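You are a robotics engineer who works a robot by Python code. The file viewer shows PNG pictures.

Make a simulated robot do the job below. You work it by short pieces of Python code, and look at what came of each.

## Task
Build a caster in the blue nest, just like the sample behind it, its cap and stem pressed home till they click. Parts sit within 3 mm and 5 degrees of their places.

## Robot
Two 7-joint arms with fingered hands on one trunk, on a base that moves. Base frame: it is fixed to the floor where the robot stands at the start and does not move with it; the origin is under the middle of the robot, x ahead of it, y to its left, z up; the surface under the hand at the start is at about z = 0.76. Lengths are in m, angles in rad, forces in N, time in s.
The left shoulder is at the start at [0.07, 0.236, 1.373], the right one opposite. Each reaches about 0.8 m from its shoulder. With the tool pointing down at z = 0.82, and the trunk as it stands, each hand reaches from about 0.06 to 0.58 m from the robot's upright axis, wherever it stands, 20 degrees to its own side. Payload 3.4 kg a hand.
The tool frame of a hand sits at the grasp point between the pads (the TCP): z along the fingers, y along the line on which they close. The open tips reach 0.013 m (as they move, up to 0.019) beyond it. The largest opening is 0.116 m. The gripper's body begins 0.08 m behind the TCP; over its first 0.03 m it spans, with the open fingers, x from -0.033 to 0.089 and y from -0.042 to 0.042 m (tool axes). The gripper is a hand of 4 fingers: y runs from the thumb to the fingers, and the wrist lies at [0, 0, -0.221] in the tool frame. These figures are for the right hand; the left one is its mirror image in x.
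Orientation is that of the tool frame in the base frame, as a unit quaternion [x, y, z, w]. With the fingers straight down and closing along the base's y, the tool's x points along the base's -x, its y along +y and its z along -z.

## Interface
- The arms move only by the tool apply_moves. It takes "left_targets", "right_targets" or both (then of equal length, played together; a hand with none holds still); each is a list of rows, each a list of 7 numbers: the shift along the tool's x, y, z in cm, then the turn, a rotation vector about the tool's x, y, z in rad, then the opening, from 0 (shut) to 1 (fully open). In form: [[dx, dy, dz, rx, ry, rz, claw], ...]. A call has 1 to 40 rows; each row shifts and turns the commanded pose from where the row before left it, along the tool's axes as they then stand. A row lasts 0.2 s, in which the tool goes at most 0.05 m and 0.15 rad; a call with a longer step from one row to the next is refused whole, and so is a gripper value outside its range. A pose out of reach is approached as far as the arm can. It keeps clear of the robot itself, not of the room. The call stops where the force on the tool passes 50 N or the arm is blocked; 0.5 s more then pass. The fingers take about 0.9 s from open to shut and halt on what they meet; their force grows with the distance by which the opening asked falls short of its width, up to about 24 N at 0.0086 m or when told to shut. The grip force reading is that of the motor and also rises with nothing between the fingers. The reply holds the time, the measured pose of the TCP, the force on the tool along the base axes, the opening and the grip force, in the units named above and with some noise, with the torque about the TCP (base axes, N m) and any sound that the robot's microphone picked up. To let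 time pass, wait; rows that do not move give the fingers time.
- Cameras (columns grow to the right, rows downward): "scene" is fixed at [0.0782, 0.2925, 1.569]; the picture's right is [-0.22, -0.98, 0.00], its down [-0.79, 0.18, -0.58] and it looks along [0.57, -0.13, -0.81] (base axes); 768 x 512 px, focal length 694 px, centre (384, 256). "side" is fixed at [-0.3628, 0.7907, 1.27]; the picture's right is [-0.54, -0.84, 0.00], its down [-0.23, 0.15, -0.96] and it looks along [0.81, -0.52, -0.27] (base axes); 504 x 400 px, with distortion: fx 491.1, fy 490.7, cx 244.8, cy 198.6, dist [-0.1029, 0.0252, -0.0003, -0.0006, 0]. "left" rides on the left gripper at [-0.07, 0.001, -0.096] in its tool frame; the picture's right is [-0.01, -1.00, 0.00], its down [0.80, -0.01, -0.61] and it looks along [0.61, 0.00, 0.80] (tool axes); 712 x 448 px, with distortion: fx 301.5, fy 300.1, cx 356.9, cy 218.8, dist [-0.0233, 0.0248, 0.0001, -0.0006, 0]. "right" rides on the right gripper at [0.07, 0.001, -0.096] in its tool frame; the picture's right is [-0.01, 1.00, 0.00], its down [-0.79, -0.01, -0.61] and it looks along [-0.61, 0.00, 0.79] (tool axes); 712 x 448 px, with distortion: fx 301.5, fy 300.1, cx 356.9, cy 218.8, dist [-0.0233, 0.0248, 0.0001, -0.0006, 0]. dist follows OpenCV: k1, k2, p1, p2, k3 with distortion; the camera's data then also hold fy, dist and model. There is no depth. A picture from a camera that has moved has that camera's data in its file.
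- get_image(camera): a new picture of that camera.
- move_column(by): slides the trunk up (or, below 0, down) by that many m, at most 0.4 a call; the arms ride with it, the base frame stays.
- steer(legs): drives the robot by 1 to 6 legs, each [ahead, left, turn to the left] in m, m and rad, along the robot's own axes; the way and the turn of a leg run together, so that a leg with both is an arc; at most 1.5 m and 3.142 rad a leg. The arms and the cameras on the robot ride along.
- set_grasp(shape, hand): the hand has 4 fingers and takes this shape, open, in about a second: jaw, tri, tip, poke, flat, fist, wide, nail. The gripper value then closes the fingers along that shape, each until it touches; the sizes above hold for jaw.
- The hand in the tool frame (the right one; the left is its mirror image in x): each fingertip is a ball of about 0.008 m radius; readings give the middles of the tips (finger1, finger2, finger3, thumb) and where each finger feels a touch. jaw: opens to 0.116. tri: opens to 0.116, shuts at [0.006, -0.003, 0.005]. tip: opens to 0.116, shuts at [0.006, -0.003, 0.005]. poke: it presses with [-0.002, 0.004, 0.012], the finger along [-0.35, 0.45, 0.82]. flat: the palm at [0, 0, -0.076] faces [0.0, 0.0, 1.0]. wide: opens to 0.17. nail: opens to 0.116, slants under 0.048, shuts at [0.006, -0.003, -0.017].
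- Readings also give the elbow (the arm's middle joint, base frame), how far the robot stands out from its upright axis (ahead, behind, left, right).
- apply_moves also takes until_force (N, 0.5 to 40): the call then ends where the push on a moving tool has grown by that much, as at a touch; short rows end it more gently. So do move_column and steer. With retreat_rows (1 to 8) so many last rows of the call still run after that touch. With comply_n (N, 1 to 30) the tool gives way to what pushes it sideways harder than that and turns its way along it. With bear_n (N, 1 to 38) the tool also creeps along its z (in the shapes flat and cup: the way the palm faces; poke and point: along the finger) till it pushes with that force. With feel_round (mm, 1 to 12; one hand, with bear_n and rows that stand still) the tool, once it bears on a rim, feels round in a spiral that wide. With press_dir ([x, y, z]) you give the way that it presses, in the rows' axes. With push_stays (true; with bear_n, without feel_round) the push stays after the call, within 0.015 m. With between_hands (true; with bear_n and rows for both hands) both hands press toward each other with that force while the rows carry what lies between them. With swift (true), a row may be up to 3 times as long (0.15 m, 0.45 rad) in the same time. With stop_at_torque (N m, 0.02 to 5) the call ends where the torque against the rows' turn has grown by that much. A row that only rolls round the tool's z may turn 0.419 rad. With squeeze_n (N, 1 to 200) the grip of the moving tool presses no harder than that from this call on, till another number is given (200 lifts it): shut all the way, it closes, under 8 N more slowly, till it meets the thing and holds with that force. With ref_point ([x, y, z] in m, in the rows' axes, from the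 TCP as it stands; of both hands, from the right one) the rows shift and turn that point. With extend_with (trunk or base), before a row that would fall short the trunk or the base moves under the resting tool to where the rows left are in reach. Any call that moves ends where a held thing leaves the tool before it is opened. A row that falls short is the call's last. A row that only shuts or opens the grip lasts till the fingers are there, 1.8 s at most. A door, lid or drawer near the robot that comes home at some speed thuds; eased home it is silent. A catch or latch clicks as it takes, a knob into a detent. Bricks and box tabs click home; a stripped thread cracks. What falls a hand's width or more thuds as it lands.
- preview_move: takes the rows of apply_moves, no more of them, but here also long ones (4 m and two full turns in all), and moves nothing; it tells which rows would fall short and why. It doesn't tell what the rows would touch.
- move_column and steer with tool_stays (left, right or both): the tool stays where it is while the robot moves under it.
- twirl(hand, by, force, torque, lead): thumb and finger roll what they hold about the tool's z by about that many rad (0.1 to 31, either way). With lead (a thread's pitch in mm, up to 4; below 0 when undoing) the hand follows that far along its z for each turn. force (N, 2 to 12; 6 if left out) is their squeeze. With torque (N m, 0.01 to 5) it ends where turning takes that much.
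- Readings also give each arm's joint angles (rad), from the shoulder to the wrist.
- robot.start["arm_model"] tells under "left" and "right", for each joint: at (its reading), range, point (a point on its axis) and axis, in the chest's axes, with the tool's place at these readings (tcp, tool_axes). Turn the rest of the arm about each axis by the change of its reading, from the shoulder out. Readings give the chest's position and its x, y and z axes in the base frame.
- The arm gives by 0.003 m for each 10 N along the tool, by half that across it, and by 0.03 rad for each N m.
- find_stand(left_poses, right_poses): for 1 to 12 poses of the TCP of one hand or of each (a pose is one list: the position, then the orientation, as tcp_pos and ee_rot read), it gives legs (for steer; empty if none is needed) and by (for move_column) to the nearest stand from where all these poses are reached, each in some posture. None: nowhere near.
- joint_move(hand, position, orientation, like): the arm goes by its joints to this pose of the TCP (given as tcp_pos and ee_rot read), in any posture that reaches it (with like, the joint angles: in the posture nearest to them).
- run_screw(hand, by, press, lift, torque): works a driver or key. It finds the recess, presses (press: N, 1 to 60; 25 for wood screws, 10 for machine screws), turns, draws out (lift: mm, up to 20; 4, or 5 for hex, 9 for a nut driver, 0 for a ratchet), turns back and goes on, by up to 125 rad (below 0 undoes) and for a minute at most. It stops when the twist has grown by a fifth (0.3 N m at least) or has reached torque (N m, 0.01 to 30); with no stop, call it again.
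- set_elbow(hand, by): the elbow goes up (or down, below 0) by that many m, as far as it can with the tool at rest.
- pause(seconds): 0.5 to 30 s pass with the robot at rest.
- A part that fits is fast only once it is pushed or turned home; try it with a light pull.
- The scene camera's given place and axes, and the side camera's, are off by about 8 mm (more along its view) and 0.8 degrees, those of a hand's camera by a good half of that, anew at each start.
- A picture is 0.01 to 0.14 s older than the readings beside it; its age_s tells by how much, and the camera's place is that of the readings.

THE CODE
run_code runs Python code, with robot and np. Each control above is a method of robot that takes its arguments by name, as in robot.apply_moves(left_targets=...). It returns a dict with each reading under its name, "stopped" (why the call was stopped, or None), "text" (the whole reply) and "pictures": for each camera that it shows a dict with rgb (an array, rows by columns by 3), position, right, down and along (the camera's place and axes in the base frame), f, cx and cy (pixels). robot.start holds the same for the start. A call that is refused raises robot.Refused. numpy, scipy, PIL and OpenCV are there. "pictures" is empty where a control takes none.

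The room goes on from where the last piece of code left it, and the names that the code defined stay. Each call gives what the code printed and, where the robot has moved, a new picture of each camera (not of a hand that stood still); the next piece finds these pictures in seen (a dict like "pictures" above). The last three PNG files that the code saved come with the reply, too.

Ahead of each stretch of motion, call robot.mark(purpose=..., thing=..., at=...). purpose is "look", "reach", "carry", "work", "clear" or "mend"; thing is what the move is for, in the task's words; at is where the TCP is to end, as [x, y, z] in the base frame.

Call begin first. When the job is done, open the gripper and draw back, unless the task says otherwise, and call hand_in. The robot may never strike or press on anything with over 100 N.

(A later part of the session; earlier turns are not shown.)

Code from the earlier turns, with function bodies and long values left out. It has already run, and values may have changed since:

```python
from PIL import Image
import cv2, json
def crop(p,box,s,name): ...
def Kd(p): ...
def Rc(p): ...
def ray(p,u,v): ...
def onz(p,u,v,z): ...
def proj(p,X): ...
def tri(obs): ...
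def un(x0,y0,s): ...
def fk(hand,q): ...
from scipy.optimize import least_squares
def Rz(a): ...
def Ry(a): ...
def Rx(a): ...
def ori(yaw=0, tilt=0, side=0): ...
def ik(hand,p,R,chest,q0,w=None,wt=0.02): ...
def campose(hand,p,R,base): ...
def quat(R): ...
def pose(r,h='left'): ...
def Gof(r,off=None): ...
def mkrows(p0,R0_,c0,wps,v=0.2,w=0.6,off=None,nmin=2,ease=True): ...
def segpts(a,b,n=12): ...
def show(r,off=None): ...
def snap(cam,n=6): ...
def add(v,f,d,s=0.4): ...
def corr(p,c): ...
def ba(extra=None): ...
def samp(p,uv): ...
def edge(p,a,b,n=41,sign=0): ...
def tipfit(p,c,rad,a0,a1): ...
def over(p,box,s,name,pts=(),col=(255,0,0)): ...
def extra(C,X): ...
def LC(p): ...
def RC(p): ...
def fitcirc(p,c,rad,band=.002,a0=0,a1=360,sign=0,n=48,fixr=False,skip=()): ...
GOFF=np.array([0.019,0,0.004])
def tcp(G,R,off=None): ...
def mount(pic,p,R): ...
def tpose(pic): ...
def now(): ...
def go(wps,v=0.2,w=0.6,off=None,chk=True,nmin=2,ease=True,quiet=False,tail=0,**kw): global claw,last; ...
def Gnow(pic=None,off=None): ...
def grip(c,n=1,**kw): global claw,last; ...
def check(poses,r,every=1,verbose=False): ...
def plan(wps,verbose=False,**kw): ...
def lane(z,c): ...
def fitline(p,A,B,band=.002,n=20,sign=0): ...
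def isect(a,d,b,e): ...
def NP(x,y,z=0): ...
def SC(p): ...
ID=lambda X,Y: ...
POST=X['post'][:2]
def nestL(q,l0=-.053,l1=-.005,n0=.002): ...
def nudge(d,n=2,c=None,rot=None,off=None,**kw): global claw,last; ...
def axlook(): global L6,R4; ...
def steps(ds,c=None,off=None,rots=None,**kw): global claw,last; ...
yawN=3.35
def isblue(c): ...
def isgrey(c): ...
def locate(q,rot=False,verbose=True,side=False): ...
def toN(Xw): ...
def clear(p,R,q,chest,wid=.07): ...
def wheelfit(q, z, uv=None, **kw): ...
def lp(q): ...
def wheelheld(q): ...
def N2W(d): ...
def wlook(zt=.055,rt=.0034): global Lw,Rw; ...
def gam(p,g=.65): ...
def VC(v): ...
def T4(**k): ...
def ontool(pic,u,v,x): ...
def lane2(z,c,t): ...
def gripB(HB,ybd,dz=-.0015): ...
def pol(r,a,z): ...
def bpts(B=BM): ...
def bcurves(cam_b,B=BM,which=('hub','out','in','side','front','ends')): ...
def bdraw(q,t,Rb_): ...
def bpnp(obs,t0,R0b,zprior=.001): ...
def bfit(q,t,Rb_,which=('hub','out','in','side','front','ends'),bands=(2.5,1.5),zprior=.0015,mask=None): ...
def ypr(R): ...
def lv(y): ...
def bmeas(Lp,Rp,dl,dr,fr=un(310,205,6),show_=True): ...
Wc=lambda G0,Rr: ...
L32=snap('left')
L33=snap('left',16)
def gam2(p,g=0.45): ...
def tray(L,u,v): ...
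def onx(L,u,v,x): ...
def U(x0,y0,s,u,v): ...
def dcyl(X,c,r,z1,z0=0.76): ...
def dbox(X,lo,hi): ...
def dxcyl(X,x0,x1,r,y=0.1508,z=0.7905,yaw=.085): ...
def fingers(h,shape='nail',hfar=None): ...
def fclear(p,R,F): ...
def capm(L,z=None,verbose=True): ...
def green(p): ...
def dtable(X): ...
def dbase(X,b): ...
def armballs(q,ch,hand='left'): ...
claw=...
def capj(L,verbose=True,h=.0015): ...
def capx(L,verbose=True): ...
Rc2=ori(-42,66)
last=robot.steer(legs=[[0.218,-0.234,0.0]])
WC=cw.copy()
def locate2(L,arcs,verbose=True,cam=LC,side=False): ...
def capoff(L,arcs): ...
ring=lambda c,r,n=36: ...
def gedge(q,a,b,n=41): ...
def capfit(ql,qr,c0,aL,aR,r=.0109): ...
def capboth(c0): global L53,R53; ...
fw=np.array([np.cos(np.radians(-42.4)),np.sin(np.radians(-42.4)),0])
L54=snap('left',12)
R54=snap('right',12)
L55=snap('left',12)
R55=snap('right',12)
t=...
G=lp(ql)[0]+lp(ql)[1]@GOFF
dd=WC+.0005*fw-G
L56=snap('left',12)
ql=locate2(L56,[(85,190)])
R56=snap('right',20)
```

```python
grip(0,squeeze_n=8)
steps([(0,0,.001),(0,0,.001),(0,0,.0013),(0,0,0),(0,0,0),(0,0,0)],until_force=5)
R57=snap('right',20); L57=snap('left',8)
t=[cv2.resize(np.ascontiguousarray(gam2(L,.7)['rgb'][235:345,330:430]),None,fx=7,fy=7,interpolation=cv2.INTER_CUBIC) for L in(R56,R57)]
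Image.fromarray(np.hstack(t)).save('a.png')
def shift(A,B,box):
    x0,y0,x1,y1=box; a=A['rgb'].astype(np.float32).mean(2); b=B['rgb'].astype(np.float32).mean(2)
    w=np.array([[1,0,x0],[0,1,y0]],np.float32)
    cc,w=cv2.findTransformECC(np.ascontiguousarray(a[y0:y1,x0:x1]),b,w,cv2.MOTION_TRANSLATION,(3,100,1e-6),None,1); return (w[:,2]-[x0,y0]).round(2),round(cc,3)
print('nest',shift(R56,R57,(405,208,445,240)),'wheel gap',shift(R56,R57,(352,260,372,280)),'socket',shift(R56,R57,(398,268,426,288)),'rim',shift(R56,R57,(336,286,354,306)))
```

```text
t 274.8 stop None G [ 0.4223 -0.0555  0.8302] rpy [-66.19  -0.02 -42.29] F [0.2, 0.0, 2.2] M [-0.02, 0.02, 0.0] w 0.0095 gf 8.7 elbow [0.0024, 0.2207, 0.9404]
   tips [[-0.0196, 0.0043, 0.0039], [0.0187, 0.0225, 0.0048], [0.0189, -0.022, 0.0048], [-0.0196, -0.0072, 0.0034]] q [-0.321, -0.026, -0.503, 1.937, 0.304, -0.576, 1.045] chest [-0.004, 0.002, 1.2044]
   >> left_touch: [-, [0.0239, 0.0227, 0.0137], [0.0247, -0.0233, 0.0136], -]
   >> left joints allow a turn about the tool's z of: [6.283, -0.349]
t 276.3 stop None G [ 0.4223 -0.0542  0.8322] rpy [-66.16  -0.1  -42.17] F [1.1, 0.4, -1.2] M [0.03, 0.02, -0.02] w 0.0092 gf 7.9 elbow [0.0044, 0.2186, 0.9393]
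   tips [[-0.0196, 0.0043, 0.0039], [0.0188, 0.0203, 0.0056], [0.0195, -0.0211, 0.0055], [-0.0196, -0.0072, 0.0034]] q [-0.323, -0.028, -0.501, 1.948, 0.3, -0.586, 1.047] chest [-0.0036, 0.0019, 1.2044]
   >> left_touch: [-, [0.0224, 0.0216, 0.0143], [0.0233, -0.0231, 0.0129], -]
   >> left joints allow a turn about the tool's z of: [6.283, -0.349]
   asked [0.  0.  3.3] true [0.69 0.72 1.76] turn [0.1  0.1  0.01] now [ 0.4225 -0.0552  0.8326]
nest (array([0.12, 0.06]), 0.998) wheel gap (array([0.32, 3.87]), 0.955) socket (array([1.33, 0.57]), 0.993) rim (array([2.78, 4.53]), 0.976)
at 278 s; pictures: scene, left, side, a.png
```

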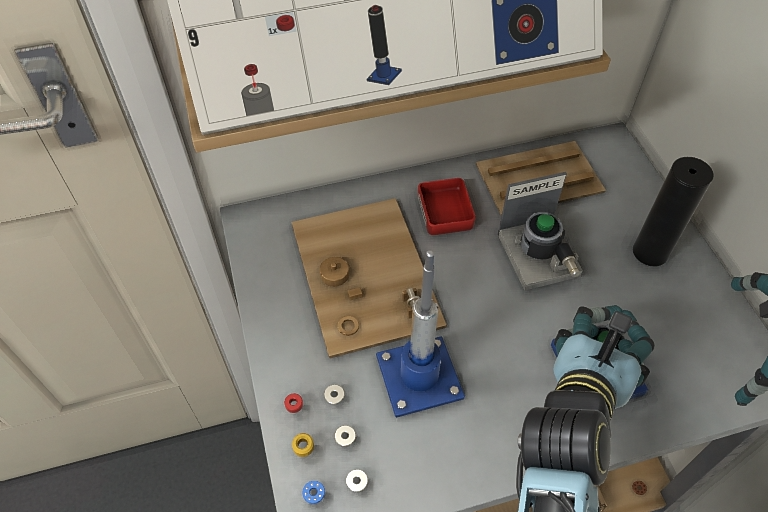

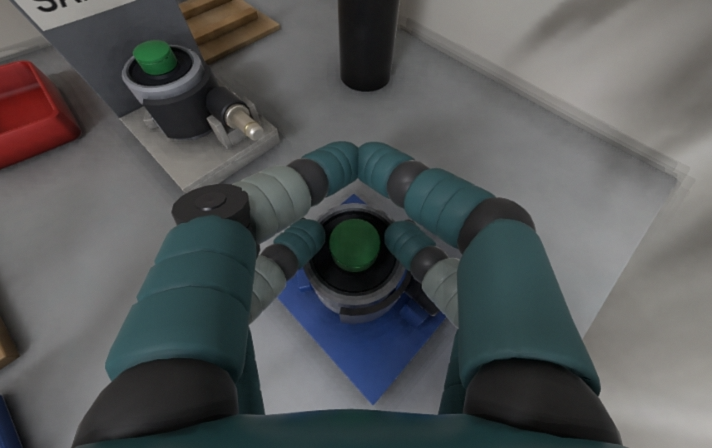

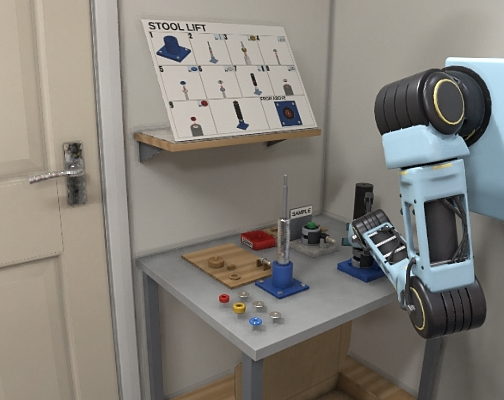

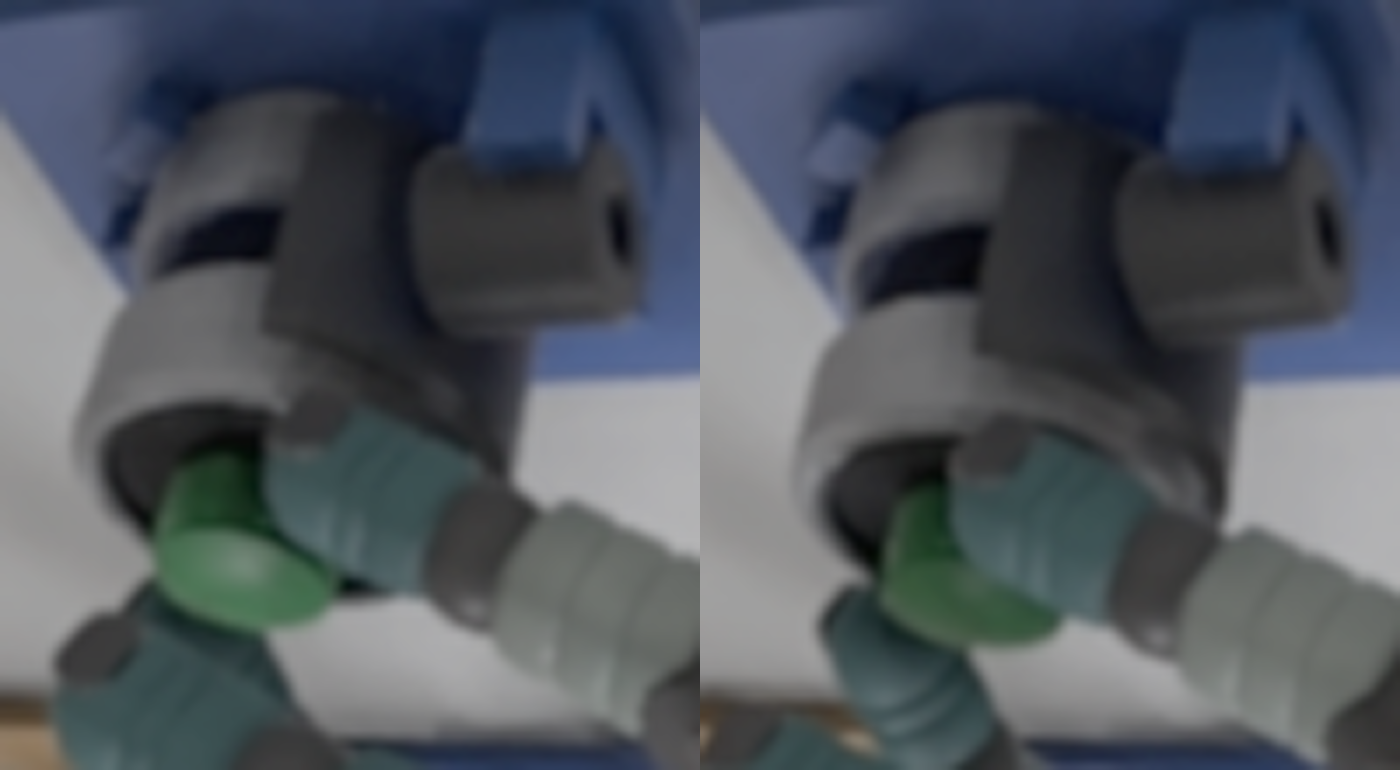

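```python
steps([(0,0,-.001),(0,0,-.001),(0,0,-.001),(0,0,-.0005),(0,0,0),(0,0,0)])
R58=snap('right',20)
print('nest',shift(R56,R58,(405,208,445,240)),'wheel gap',shift(R56,R58,(352,260,372,280)),'socket',shift(R56,R58,(398,268,426,288)),'rim',shift(R56,R58,(336,286,354,306)))
robot.mark(purpose='clear',thing='cap',at=tcp(NP(0,0,.085),Rc2))
steps([(0,0,0),(0,0,0),(0,0,.001),(0,0,.006),(-.003,.003,.012),(-.005,.005,.010)],c=[.32,.32,.32,.32,.32,.32])
R58=snap('right',20); L58=snap('left',12)
print('nest',shift(R56,R58,(405,208,445,240)),'wheel gap',shift(R56,R58,(352,260,372,280)),'socket',shift(R56,R58,(398,268,426,288)),'rim',shift(R56,R58,(336,286,354,306)))
t=[cv2.resize(np.ascontiguousarray(gam2(L,.7)['rgb'][235:345,330:430]),None,fx=7,fy=7,interpolation=cv2.INTER_CUBIC) for L in(R56,R58)]
Image.fromarray(np.hstack(t)).save('a.png'); crop(gam(L58),(266,180,456,400),5,'b.png')
```

```text
t 281.4 stop None G [ 0.4233 -0.0559  0.8293] rpy [-66.36   0.08 -42.1 ] F [0.6, 0.5, 4.8] M [0.01, -0.08, 0.02] w 0.0092 gf 8.3 elbow [0.0051, 0.2183, 0.9381]
   tips [[-0.0196, 0.0043, 0.0039], [0.0188, 0.0203, 0.0056], [0.0195, -0.0211, 0.0055], [-0.0196, -0.0072, 0.0034]] q [-0.318, -0.026, -0.503, 1.936, 0.305, -0.572, 1.044] chest [-0.004, 0.0019, 1.2045]
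   >> left_touch: [-, [0.0238, 0.0217, 0.0126], [0.0246, -0.0226, 0.013], -]
   >> left joints allow a turn about the tool's z of: [6.283, -0.349]
   asked [ 0.   0.  -3.5] true [-0.23  0.39 -1.34] turn [-0.11 -0.27  0.03] now [ 0.4223 -0.0548  0.8313]
nest (array([0. , 0.2]), 0.999) wheel gap (array([0.36, 1.74]), 0.991) socket (array([0.8 , 0.53]), 0.992) rim (array([2.33, 1.39]), 0.985)
t 286.2 stop None G [ 0.4138 -0.0479  0.856 ] rpy [-66.32  -0.07 -42.33] F [-0.4, 0.6, 0.6] M [0.0, -0.01, 0.0] w 0.0364 gf 0.0 elbow [-0.0076, 0.2164, 0.9419]
   tips [[-0.0197, 0.0253, 0.0035], [0.0186, 0.0266, 0.0055], [0.0187, -0.0277, 0.0055], [-0.0192, -0.0264, 0.005]] q [-0.363, -0.028, -0.497, 2.054, 0.274, -0.654, 1.059] chest [-0.0037, 0.0019, 1.2044]
   >> left joints allow a turn about the tool's z of: [6.283, -0.175]
   asked [-8.  8. 29.] true [-8.46  5.38 25.29] turn [-0.04  0.05 -0.07] now [ 0.4139 -0.0494  0.8566]
nest (array([-0.6 , -0.17]), 0.992) wheel gap (array([0.04, 0.96]), 0.994) socket (array([0.76, 0.39]), 0.956) rim (array([1.1, 0.2]), 0.991)
at 286 s; pictures: scene, left, side, a.png, b.png
```

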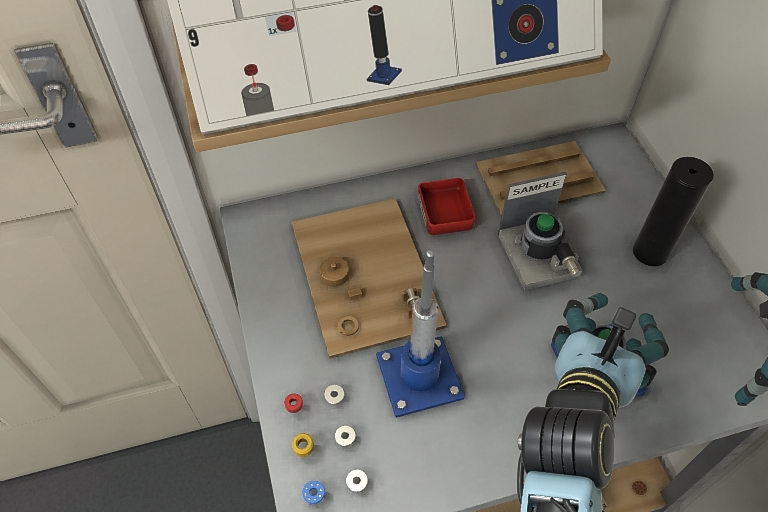

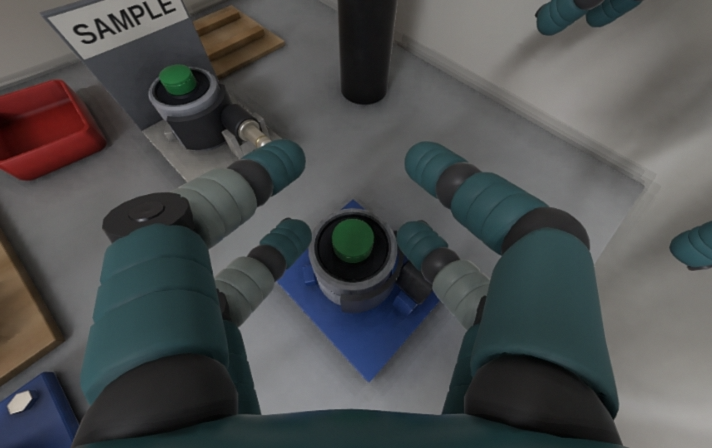

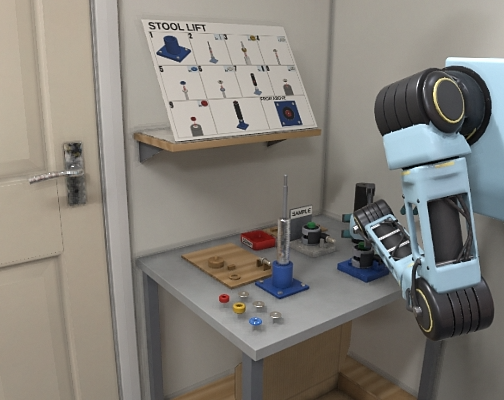

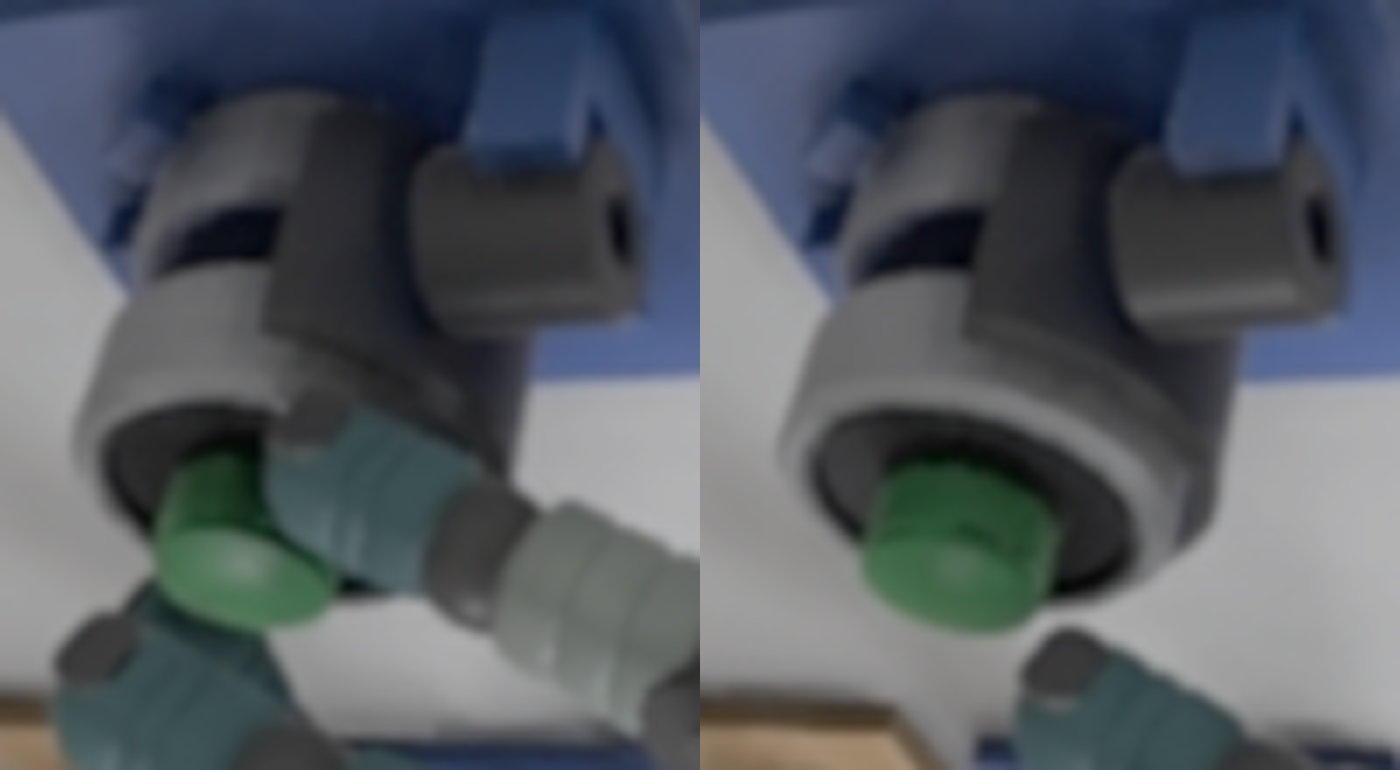

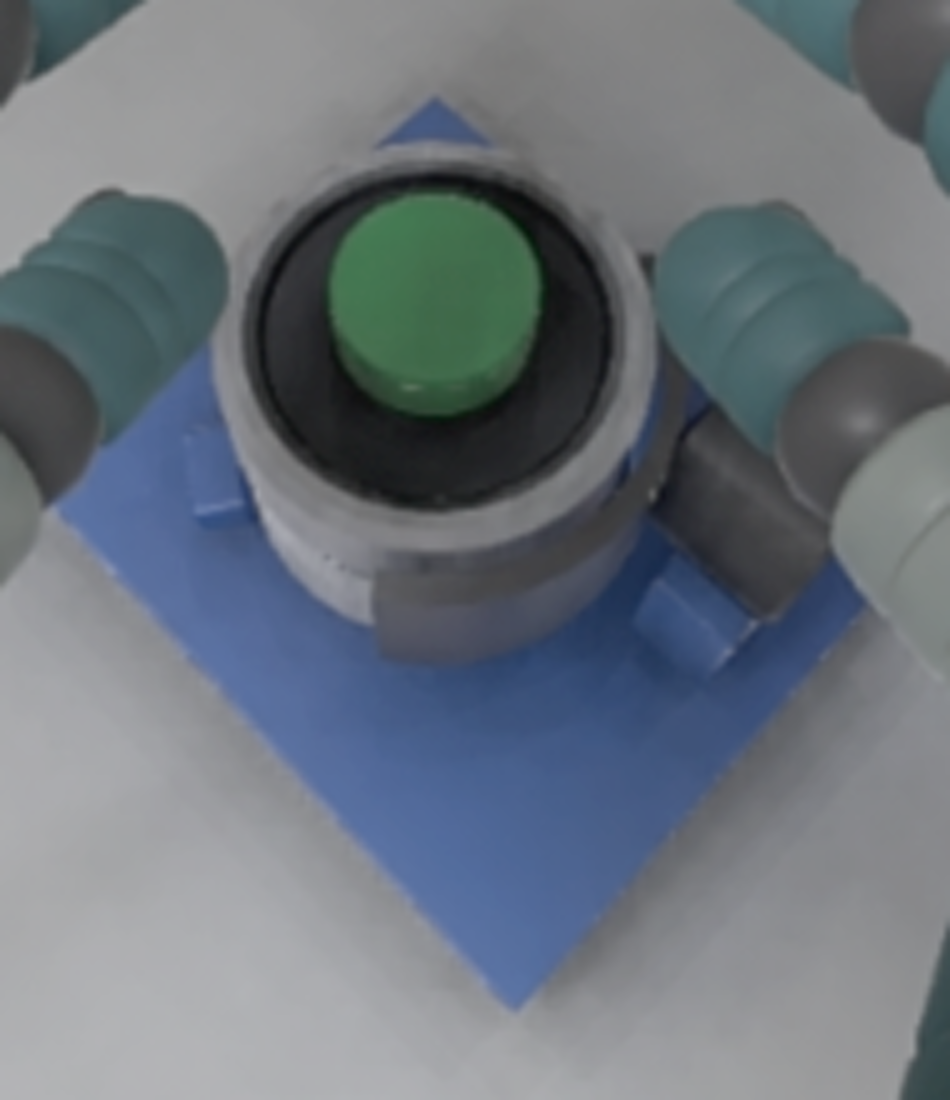

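```python
# stem from two earlier hand pictures
a,c_=LC(L32),LC(L33)
def stemfit(qs,x0,verbose=True):
    # x: collar centre xyz, yaw, pitch ; silhouette edges of thick part and pin
    x=np.array(x0,float)
    for band in (.002,.0012):
        ob=[]
        for q in qs:
            ax=np.array([np.cos(x[3])*np.cos(x[4]),np.sin(x[3])*np.cos(x[4]),np.sin(x[4])])
            for s,r in [(s,.0055) for s in(-.005,-.0135,-.015,-.0165,-.0195)]+[(s,.004) for s in(.006,.008,.010,.012)]:
                C_=x[:3]+ax*s; n=np.cross(ax,C_-q['position']); n/=np.linalg.norm(n)
                for sg in(-1,1):
                    uv=proj(q,[C_+sg*n*(r-band),C_+sg*n*(r+band)]); ob.append((q,edge(q,uv[0],uv[1],sign=-1)[0],r))
        def f(y):
            ax=np.array([np.cos(y[2])*np.cos(y[3]),np.sin(y[2])*np.cos(y[3]),np.sin(y[3])]); P=np.array([x[0],y[0],y[1]]); o=[]
            for q,e,r in ob:
                oo,dd=ray(q,*e); n=np.cross(ax,dd); o.append((abs((oo-P)@n)/np.linalg.norm(n)-r-y[4])*1000)
            return o
        s=least_squares(f,[*x[1:],0],loss='cauchy',f_scale=.15,x_scale=[.001,.001,.02,.02,.001]); x[1:]=s.x[:4]
    if verbose: print('stem',x[:3].round(4),np.degrees(x[3:]).round(2),'dr %.2f res %.2f'%(s.x[4]*1000,np.median(np.abs(s.fun))))
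    return x,ob
x,ob=stemfit([a,c_],[.5493,.151,.7905,.085,0])
ax=np.array([np.cos(x[3]),np.sin(x[3]),0])
marks=[x[:3]+ax*s for s in np.arange(-.024,.0201,.002)]
over(gam(L33),(400,100,530,180),11,'a.png',[e for q,e,r in ob if q is c_]+list(proj(c_,marks)))
# post collar
for L in (L32,L33):
    q=LC(L); cc,r_,res,pts=fitcirc(q,(*POST,.83),.025,band=.003,a0=-60,a1=60); print('post',cc.round(4),round(r_,4),res)
over(gam(L33),(500,110,712,300),6,'b.png',list(pts)+list(proj(c_,ring(np.array([*POST,.768]),.025))))
crop(gam(L58),(130,50,290,190),8,'c.png')
```

```text
stem [0.5493 0.1506 0.7892] [4.36 1.19] dr 0.01 res 0.06
post [0.462 0.169 0.83 ] 0.0205 0.4254680332492049
post [0.4525 0.1674 0.83  ] 0.0254 0.40183882664004816
at 286 s; pictures: a.png, b.png, c.png
```

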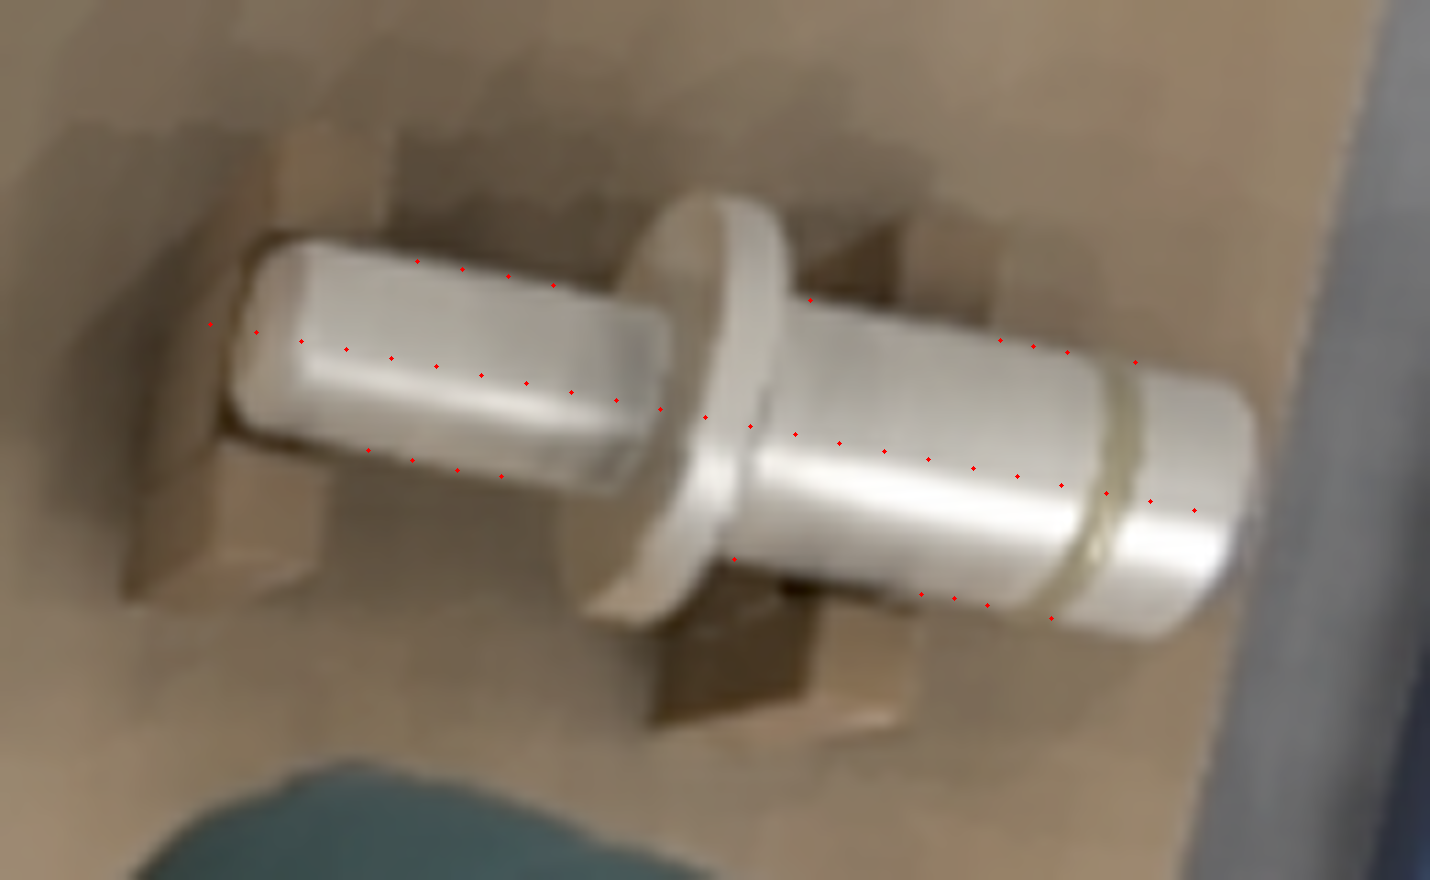

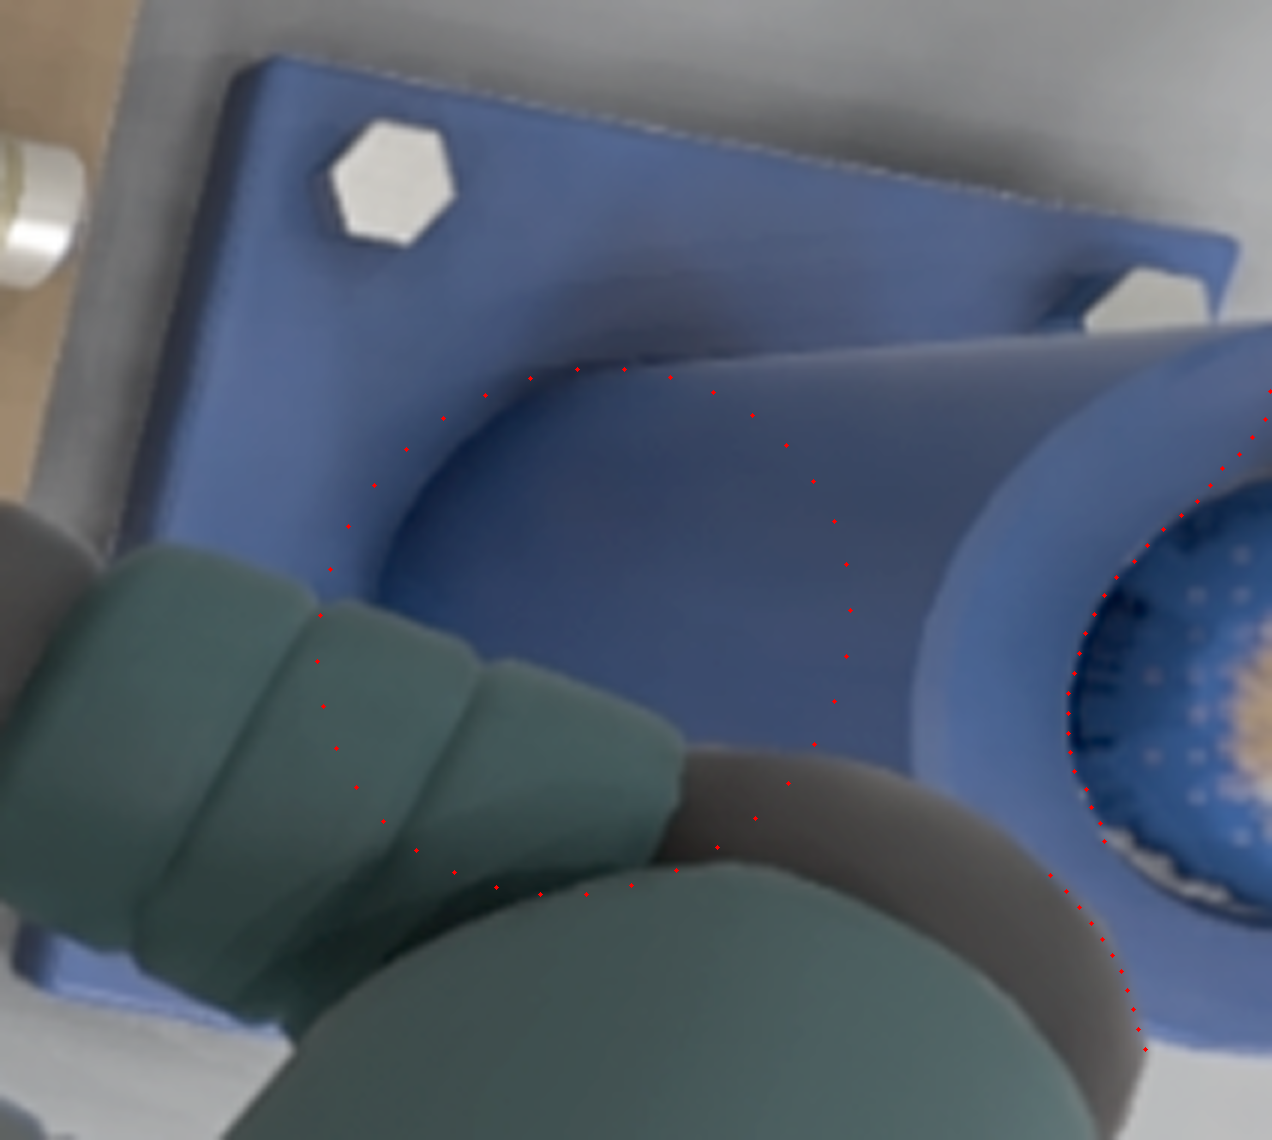

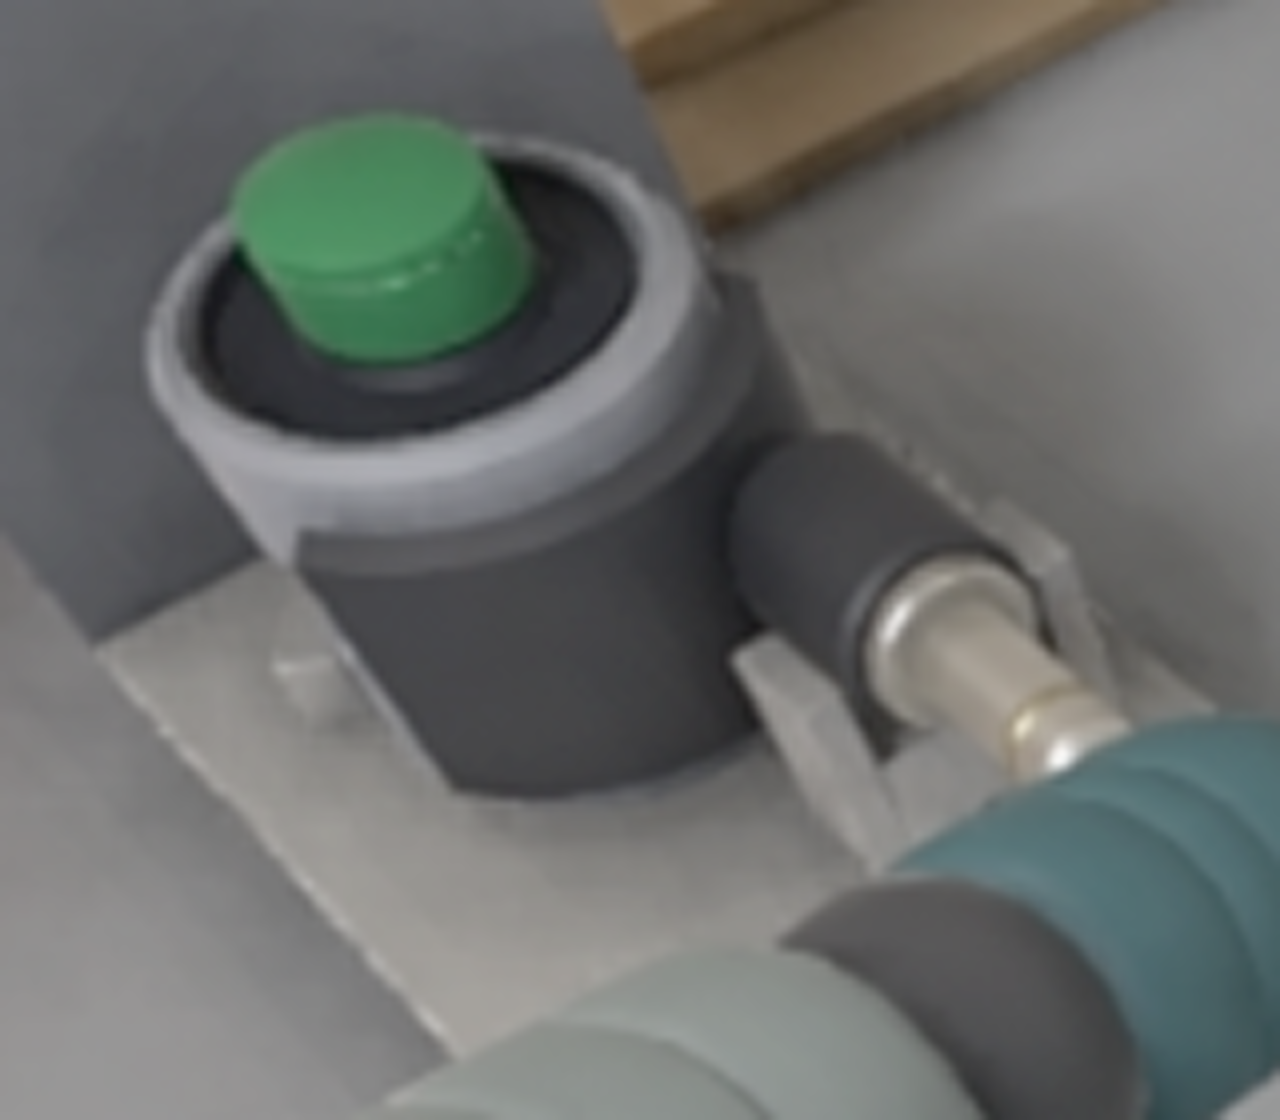

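```python
FOFF=np.array([-0.019,0,0.005])
def hballs(p,R,q,ch,h):
    F=fingers(h,'jaw'); X=[p+F[:,:3]@R.T]; r=[F[:,3]]
    B=[(p+R@[x,y,z],.014) for x in(-.019,.019) for y in(-.028,0,.028) for z in(-.09,-.11)]+[(p+R@[0,0,z],.04) for z in(-.135,-.16,-.18)]+[(p+R@[-.072,0,-.108],.028),(p+R@[.036,0,-.115],.018)]
    _,_,pts,axs=fk('left',q); pts=pts+ch; wr=p+R@[0,0,-.221]
    B+=[(wr+axs[5]*s,.052) for s in(-.015,0,.015)]+[(pts[3],.06)]+[(x,.045) for x in segpts(pts[3],wr)]
    return np.vstack(X+[np.array([b[0] for b in B])]),np.r_[r[0],[b[1] for b in B]]
def room(X):
    d=dict(post=np.minimum.reduce([dcyl(X,POST,.025,.83),dcyl(X,POST,.015,.96),dcyl(X,POST,.006,1.03)]),
      shelf=np.linalg.norm(np.c_[np.maximum(0,(0.607-0.06*(X[:,1]+.065))-X[:,0]),np.maximum(0,np.maximum(X[:,1]-.37,-.07-X[:,1])),np.maximum(0,1.073-X[:,2])],axis=1),
      washers=dbox(X,(.31,.24,.76),(.46,.35,.79)),board=dbox(X,(.51,.11,.76),(.72,.29,.77)),
      fix=np.minimum(dcyl(X,(0.627,0.2435),.02,.795),dbox(X,(.587,.214,.76),(.598,.232,.778))),
      caster=np.minimum(dcyl(X,WC[:2],.0295,.826),dcyl(X,WC[:2],.011,.837)),
      right=np.minimum(dbox(X,(.27,-.26,.85),(.45,-.15,1.0)),dbox(X,(.345,-.19,.96),(.405,-.13,1.02))))
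    return d
def plan2(W,v=.2,off=None,verbose=True,prev=True,**kw):
    off=FOFF if off is None else off
    p0,Rr=now(); rows,poses=mkrows(p0,Rr,claw,W,v=v,off=off,**kw); q=np.array(last['left_joint angles']); ch=np.array(last['chest position']); mins={}
    for (p,R),row in zip(poses,rows):
        q,e=ik('left',p,R,ch,q,wt=.01); X,r=hballs(p,R,q,ch,max(.005,.008+row[6]*.058)); d={k:float((v_-r).min()*1000) for k,v_ in room(X).items()}
        for k in d: mins[k]=min(mins.get(k,999),round(d[k]))
        if verbose: print((p+R@off).round(3),q.round(2),'err %.3f'%e,{k:round(v_) for k,v_ in d.items() if v_<40})
    print(len(rows),'rows',mins)
    if prev: print(robot.preview_move(left_targets=rows[:40])['text'])
SP=x[:3]+ax*(-.0202); print(SP)
Rs=ori(4.4,-14,28)
W=[((0.365,0.01,0.895),ori(-42,45,0),.25),((0.315,0.11,0.872),ori(-36,22,10),.2),((0.32,0.235,0.852),ori(-22,5,20),.2),((0.42,0.30,0.835),ori(-3,-8,30),.2),((0.52,0.255,0.815),ori(4.4,-14,36),.2),((0.534,0.170,0.808),ori(4.4,-14,32),.2)]
plan2(W,v=.18)
```

```text
[0.5292 0.1491 0.7892]
[ 0.422 -0.056  0.892] [-0.37 -0.03 -0.49  2.08  0.26 -0.7   1.07] err 0.000 {'caster': 21}
[ 0.409 -0.044  0.893] [-0.41 -0.03 -0.49  2.16  0.19 -0.81  1.09] err 0.000 {'caster': 30}
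[ 0.39  -0.023  0.895] [-0.45 -0.03 -0.48  2.28  0.12 -0.99  1.12] err 0.000 {}
[ 0.372 -0.     0.895] [-0.48 -0.02 -0.46  2.37  0.08 -1.17  1.15] err 0.000 {}
[0.355 0.024 0.894] [-0.48 -0.01 -0.42  2.45  0.09 -1.34  1.16] err 0.000 {}
[0.338 0.049 0.888] [-0.49 -0.01 -0.37  2.5   0.12 -1.5   1.18] err 0.000 {}
[0.323 0.076 0.881] [-0.45  0.03 -0.3   2.51  0.19 -1.66  1.24] err 0.029 {}
[0.315 0.105 0.873] [-0.42  0.04 -0.19  2.51  0.28 -1.79  1.26] err 0.009 {}
[0.315 0.138 0.867] [-0.36  0.04 -0.06  2.48  0.38 -1.92  1.26] err 0.000 {}
[0.316 0.177 0.861] [-0.3   0.1   0.07  2.41  0.52 -2.01  1.29] err 0.000 {}
[0.318 0.213 0.856] [-0.27  0.27  0.15  2.33  0.73 -2.01  1.42] err 0.000 {}
[0.322 0.241 0.851] [-0.23  0.39  0.19  2.23  0.87 -2.01  1.5 ] err 0.000 {}
[0.343 0.267 0.846] [-0.14  0.47  0.19  2.06  0.97 -2.01  1.56] err 0.000 {'washers': 40}
[0.379 0.289 0.841] [ 0.02  0.51  0.16  1.83  1.03 -2.01  1.59] err 0.000 {'washers': 34}
[0.415 0.3   0.836] [ 0.19  0.51  0.11  1.6   1.03 -2.01  1.58] err 0.000 {'washers': 28}
[0.45  0.295 0.829] [ 0.35  0.48  0.05  1.37  1.01 -1.99  1.56] err 0.000 {'washers': 21}
[0.489 0.281 0.822] [ 0.53  0.42 -0.02  1.11  0.97 -1.94  1.52] err 0.000 {'shelf': 39, 'washers': 20, 'board': 39}
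[0.516 0.261 0.816] [ 0.67  0.37 -0.07  0.89  0.93 -1.88  1.49] err 0.000 {'shelf': 25, 'washers': 20, 'board': 27}
[0.526 0.237 0.812] [ 0.7   0.32 -0.09  0.86  0.91 -1.84  1.52] err 0.000 {'post': 33, 'shelf': 23, 'washers': 25, 'board': 23}
[0.532 0.203 0.81 ] [ 0.7   0.26 -0.13  0.88  0.88 -1.81  1.59] err 0.000 {'post': 13, 'shelf': 22, 'washers': 33, 'board': 21}
[0.534 0.179 0.808] [ 0.69  0.22 -0.16  0.91  0.85 -1.8   1.64] err 0.000 {'post': 10, 'shelf': 20, 'board': 20}
[0.534 0.17  0.808] [ 0.69  0.2  -0.17  0.93  0.84 -1.79  1.66] err 0.000 {'post': 11, 'shelf': 20, 'board': 20}
22 rows {'post': 10, 'shelf': 20, 'washers': 20, 'board': 20, 'fix': 50, 'caster': 21, 'right': 66}
left hand would fall short: row 7 (row 7: joint 4 at its end (1 is at the shoulder); short by 0.031 m and 0.122 rad; another posture of the arm reaches the last pose; with extend_with the robot looks for a place from which the rows are in reach)
left fingertips at the last pose, as now bent (base frame): [[0.534, 0.194, 0.797], [0.497, 0.197, 0.803], [0.5, 0.151, 0.832], [0.537, 0.15, 0.823]]
at 286 s; pictures: scene, side
```

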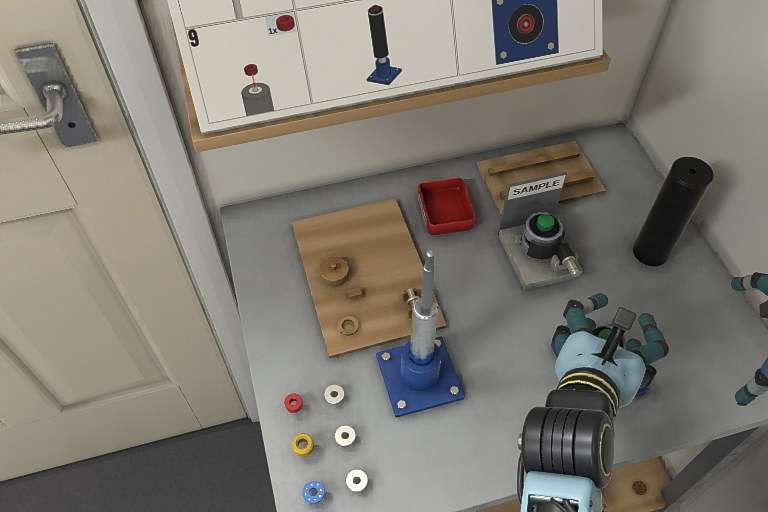

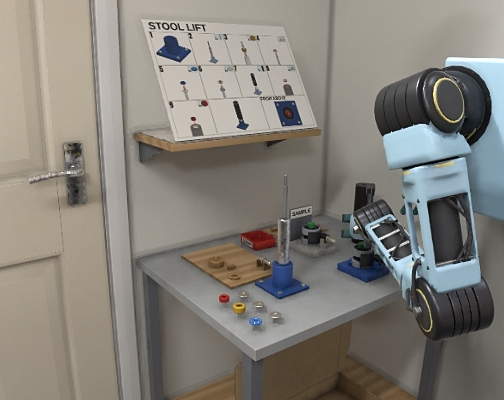

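```python
W=[((0.385,-0.015,0.895),ori(-52,55,0),.25),((0.352,0.065,0.888),ori(-62,43,0),.2),((0.352,0.19,0.882),ori(-62,36,4),.2),((0.425,0.29,0.855),ori(-28,10,22),.2),((0.522,0.255,0.818),ori(2,-12,36),.2),((0.536,0.170,0.808),ori(4.4,-14,32),.2)]
plan2(W,v=.18)
```

```text
[ 0.422 -0.058  0.892] [-0.36 -0.01 -0.49  2.07  0.29 -0.69  1.06] err 0.000 {'caster': 20}
[ 0.411 -0.048  0.893] [-0.36  0.03 -0.48  2.13  0.32 -0.79  1.06] err 0.000 {'caster': 27}
[ 0.395 -0.03   0.895] [-0.35  0.1  -0.45  2.22  0.38 -0.93  1.06] err 0.000 {}
[ 0.38  -0.006  0.895] [-0.34  0.19 -0.4   2.29  0.47 -1.08  1.05] err 0.000 {}
[0.363 0.024 0.892] [-0.33  0.29 -0.33  2.35  0.59 -1.21  1.02] err 0.000 {}
[0.352 0.057 0.889] [-0.33  0.38 -0.24  2.38  0.71 -1.31  0.98] err 0.000 {}
[0.352 0.092 0.887] [-0.34  0.43 -0.13  2.38  0.82 -1.36  0.95] err 0.000 {}
[0.352 0.129 0.885] [-0.37  0.48 -0.    2.37  0.93 -1.4   0.9 ] err 0.000 {}
[0.352 0.164 0.884] [-0.39  0.52  0.11  2.34  1.04 -1.44  0.85] err 0.000 {}
[0.352 0.191 0.882] [-0.39  0.55  0.18  2.3   1.11 -1.49  0.82] err 0.000 {}
[0.355 0.213 0.879] [-0.36  0.58  0.22  2.25  1.15 -1.54  0.84] err 0.000 {}
[0.363 0.235 0.876] [-0.32  0.61  0.23  2.19  1.16 -1.59  0.91] err 0.000 {}
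[0.374 0.255 0.872] [-0.25  0.63  0.22  2.12  1.16 -1.64  1.01] err 0.000 {}
[0.388 0.271 0.867] [-0.16  0.65  0.18  2.03  1.15 -1.7   1.11] err 0.000 {}
[0.404 0.283 0.862] [-0.05  0.66  0.13  1.93  1.13 -1.75  1.22] err 0.000 {}
[0.419 0.289 0.857] [ 0.06  0.65  0.06  1.82  1.11 -1.8   1.31] err 0.000 {}
[0.436 0.289 0.851] [ 0.18  0.62 -0.    1.69  1.09 -1.85  1.37] err 0.000 {}
[0.459 0.285 0.843] [ 0.32  0.57 -0.06  1.5   1.08 -1.88  1.42] err 0.000 {'washers': 34}
[0.484 0.278 0.834] [ 0.47  0.51 -0.1   1.27  1.07 -1.88  1.46] err 0.000 {'shelf': 40, 'washers': 27}
[0.506 0.268 0.825] [ 0.6   0.45 -0.13  1.04  1.05 -1.87  1.47] err 0.000 {'shelf': 25, 'washers': 22, 'board': 36}
[0.521 0.256 0.819] [ 0.68  0.4  -0.16  0.89  1.02 -1.84  1.49] err 0.000 {'shelf': 21, 'washers': 25, 'board': 29}
[0.529 0.235 0.814] [ 0.71  0.36 -0.19  0.87  0.99 -1.81  1.54] err 0.000 {'post': 32, 'shelf': 20, 'washers': 28, 'board': 25}
[0.534 0.201 0.81 ] [ 0.71  0.3  -0.22  0.88  0.96 -1.78  1.61] err 0.000 {'post': 14, 'shelf': 20, 'washers': 36, 'board': 21}
[0.536 0.178 0.808] [ 0.71  0.26 -0.24  0.9   0.94 -1.76  1.67] err 0.000 {'post': 12, 'shelf': 19, 'board': 20}
[0.536 0.17  0.808] [ 0.71  0.24 -0.25  0.91  0.93 -1.76  1.68] err 0.000 {'post': 13, 'shelf': 19, 'board': 20}
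25 rows {'post': 12, 'shelf': 19, 'washers': 22, 'board': 20, 'fix': 49, 'caster': 20, 'right': 65}
every row is in reach
left fingertips at the last pose, as now bent (base frame): [[0.536, 0.194, 0.797], [0.499, 0.196, 0.803], [0.502, 0.151, 0.832], [0.539, 0.149, 0.823]]
at 286 s; pictures: scene, side
```

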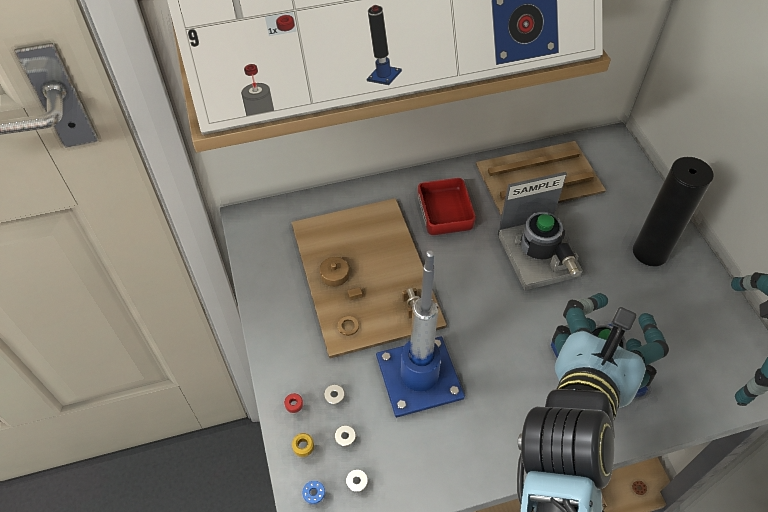

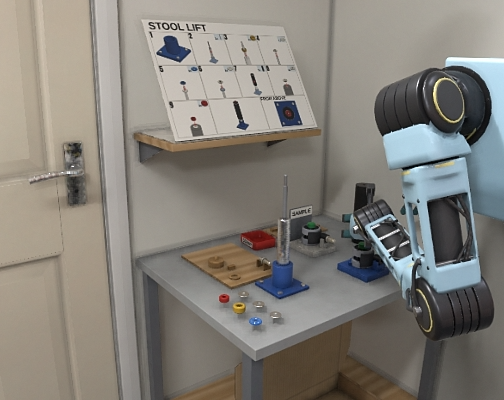

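```python
SF=NP(-.0478,-.0182,.0245)-[0,0,.0023]; axN=np.array([np.cos(np.radians(yawN)),np.sin(np.radians(yawN)),0]); print(SF)
ch=np.array(last['chest position'])
for dz in (0,.08):
 for roll in (15,28,40):
  for back in (.048,.0215):
    R=ori(yawN,-14,roll); p=SF-axN*back-R@FOFF
    for q0 in ([0.2,0.1,-0.4,1.8,0.3,-1.9,2.2],[0.4,0.6,-0.9,1.8,0.6,-1.7,2.4]):
        qq,e=ik('left',p,R,ch+[0,0,dz],q0,wt=.01); X,r=hballs(p,R,qq,ch+[0,0,dz],.0125)
        print(dz,roll,back,qq.round(2),'err %.3f'%e,{k:round(float((v_-r).min()*1000)) for k,v_ in room(X).items() if (v_-r).min()<.05})
```

```text
[ 0.3776 -0.0785  0.7999]
0 15 0.048 [ 0.15 -0.23 -0.64  1.63  0.28 -1.89  2.36] err 0.000 {'caster': 29, 'right': 32}
0 15 0.048 [ 0.42  0.04 -0.94  1.63  0.72 -1.73  2.66] err 0.000 {'caster': 29, 'right': 32}
0 15 0.0215 [ 0.23 -0.25 -0.59  1.54  0.3  -1.88  2.32] err 0.000 {'caster': 25, 'right': 34}
0 15 0.0215 [ 0.47  0.01 -0.91  1.54  0.74 -1.72  2.61] err 0.000 {'caster': 25, 'right': 34}
0 28 0.048 [ 0.05 -0.16 -0.54  1.73  0.43 -1.77  2.22] err 0.000 {'caster': 25, 'right': 44}
0 28 0.048 [ 0.32  0.16 -0.86  1.73  0.83 -1.54  2.53] err 0.000 {'caster': 25, 'right': 44}
0 28 0.0215 [ 0.13 -0.19 -0.5   1.64  0.45 -1.77  2.19] err 0.000 {'caster': 24, 'right': 45}
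0 28 0.0215 [ 0.38  0.13 -0.84  1.64  0.86 -1.55  2.48] err 0.000 {'caster': 24, 'right': 45}
0 40 0.048 [-0.03 -0.14 -0.44  1.76  0.6  -1.67  2.06] err 0.000 {'caster': 23}
0 40 0.048 [ 0.22  0.23 -0.79  1.76  0.97 -1.38  2.35] err 0.000 {'caster': 23}
0 40 0.0215 [ 0.05 -0.16 -0.39  1.66  0.61 -1.68  2.04] err 0.000 {'post': 46, 'caster': 23}
0 40 0.0215 [ 0.28  0.2  -0.76  1.66  1.   -1.4   2.31] err 0.000 {'post': 46, 'caster': 23}
0.08 15 0.048 [ 0.13 -0.21 -0.63  1.41  0.27 -1.65  2.27] err 0.000 {'caster': 29, 'right': 32}
0.08 15 0.048 [ 0.37  0.03 -0.97  1.41  0.66 -1.52  2.54] err 0.000 {'caster': 29, 'right': 32}
0.08 15 0.0215 [ 0.21 -0.23 -0.58  1.3   0.28 -1.64  2.23] err 0.000 {'caster': 25, 'right': 34}
0.08 15 0.0215 [ 0.43 -0.01 -0.94  1.3   0.69 -1.51  2.48] err 0.000 {'caster': 25, 'right': 34}
0.08 28 0.048 [ 0.04 -0.15 -0.52  1.49  0.43 -1.54  2.1 ] err 0.000 {'caster': 25, 'right': 44}
0.08 28 0.048 [ 0.28  0.13 -0.89  1.49  0.8  -1.35  2.37] err 0.000 {'caster': 25, 'right': 44}
0.08 28 0.0215 [ 0.12 -0.18 -0.48  1.39  0.45 -1.54  2.06] err 0.000 {'caster': 24, 'right': 45}
0.08 28 0.0215 [ 0.34  0.1  -0.86  1.39  0.83 -1.36  2.32] err 0.000 {'caster': 24, 'right': 45}
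0.08 40 0.048 [-0.03 -0.13 -0.41  1.49  0.6  -1.47  1.9 ] err 0.000 {'caster': 23}
0.08 40 0.048 [ 0.19  0.19 -0.8   1.49  0.97 -1.22  2.15] err 0.000 {'caster': 23}
0.08 40 0.0215 [ 0.06 -0.16 -0.37  1.39  0.61 -1.47  1.87] err 0.000 {'post': 46, 'caster': 23}
0.08 40 0.0215 [ 0.25  0.15 -0.77  1.39  0.99 -1.24  2.1 ] err 0.000 {'post': 46, 'caster': 23}
at 286 s; pictures: none, as the robot has not moved
```

```python
W=[((0.385,-0.015,0.895),ori(-52,55,0),.25),((0.350,0.065,0.888),ori(-62,43,0),.2),((0.350,0.19,0.882),ori(-62,36,4),.2),((0.425,0.292,0.855),ori(-28,10,22),.2),((0.524,0.255,0.818),ori(2,-12,36),.2),((0.537,0.176,0.808),ori(4.4,-14,32),.18)]
robot.mark(purpose='reach',thing='stem',at=tcp(SP,Rs,FOFF))
go(W,v=.17,off=FOFF,chk=False)
L60=snap('left',12); crop(gam(L60),(200,60,520,300),4,'a.png'); R60=snap('right',20); crop(gam2(R60,.7),(300,320,420,400),10,'b.png')
```

```text
t 291.8 stop None G [0.5384 0.1773 0.8103] rpy [ 14.26 -31.89   4.33] F [0.1, -0.8, 0.5] M [0.0, 0.03, -0.01] w 0.0202 gf 0.1 elbow [0.261, 0.3152, 1.027]
   tips [[-0.0202, 0.0186, 0.0054], [0.0191, 0.0196, 0.0037], [0.0192, -0.0193, 0.0048], [-0.0196, -0.0188, 0.0048]] q [0.724, 0.318, -0.375, 0.934, 1.063, -1.728, 1.719] chest [-0.0012, 0.0034, 1.2052]
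   >> left joints allow a turn about the tool's z of: [4.712, -1.396]
at 292 s; pictures: scene, left, side, a.png, b.png
```

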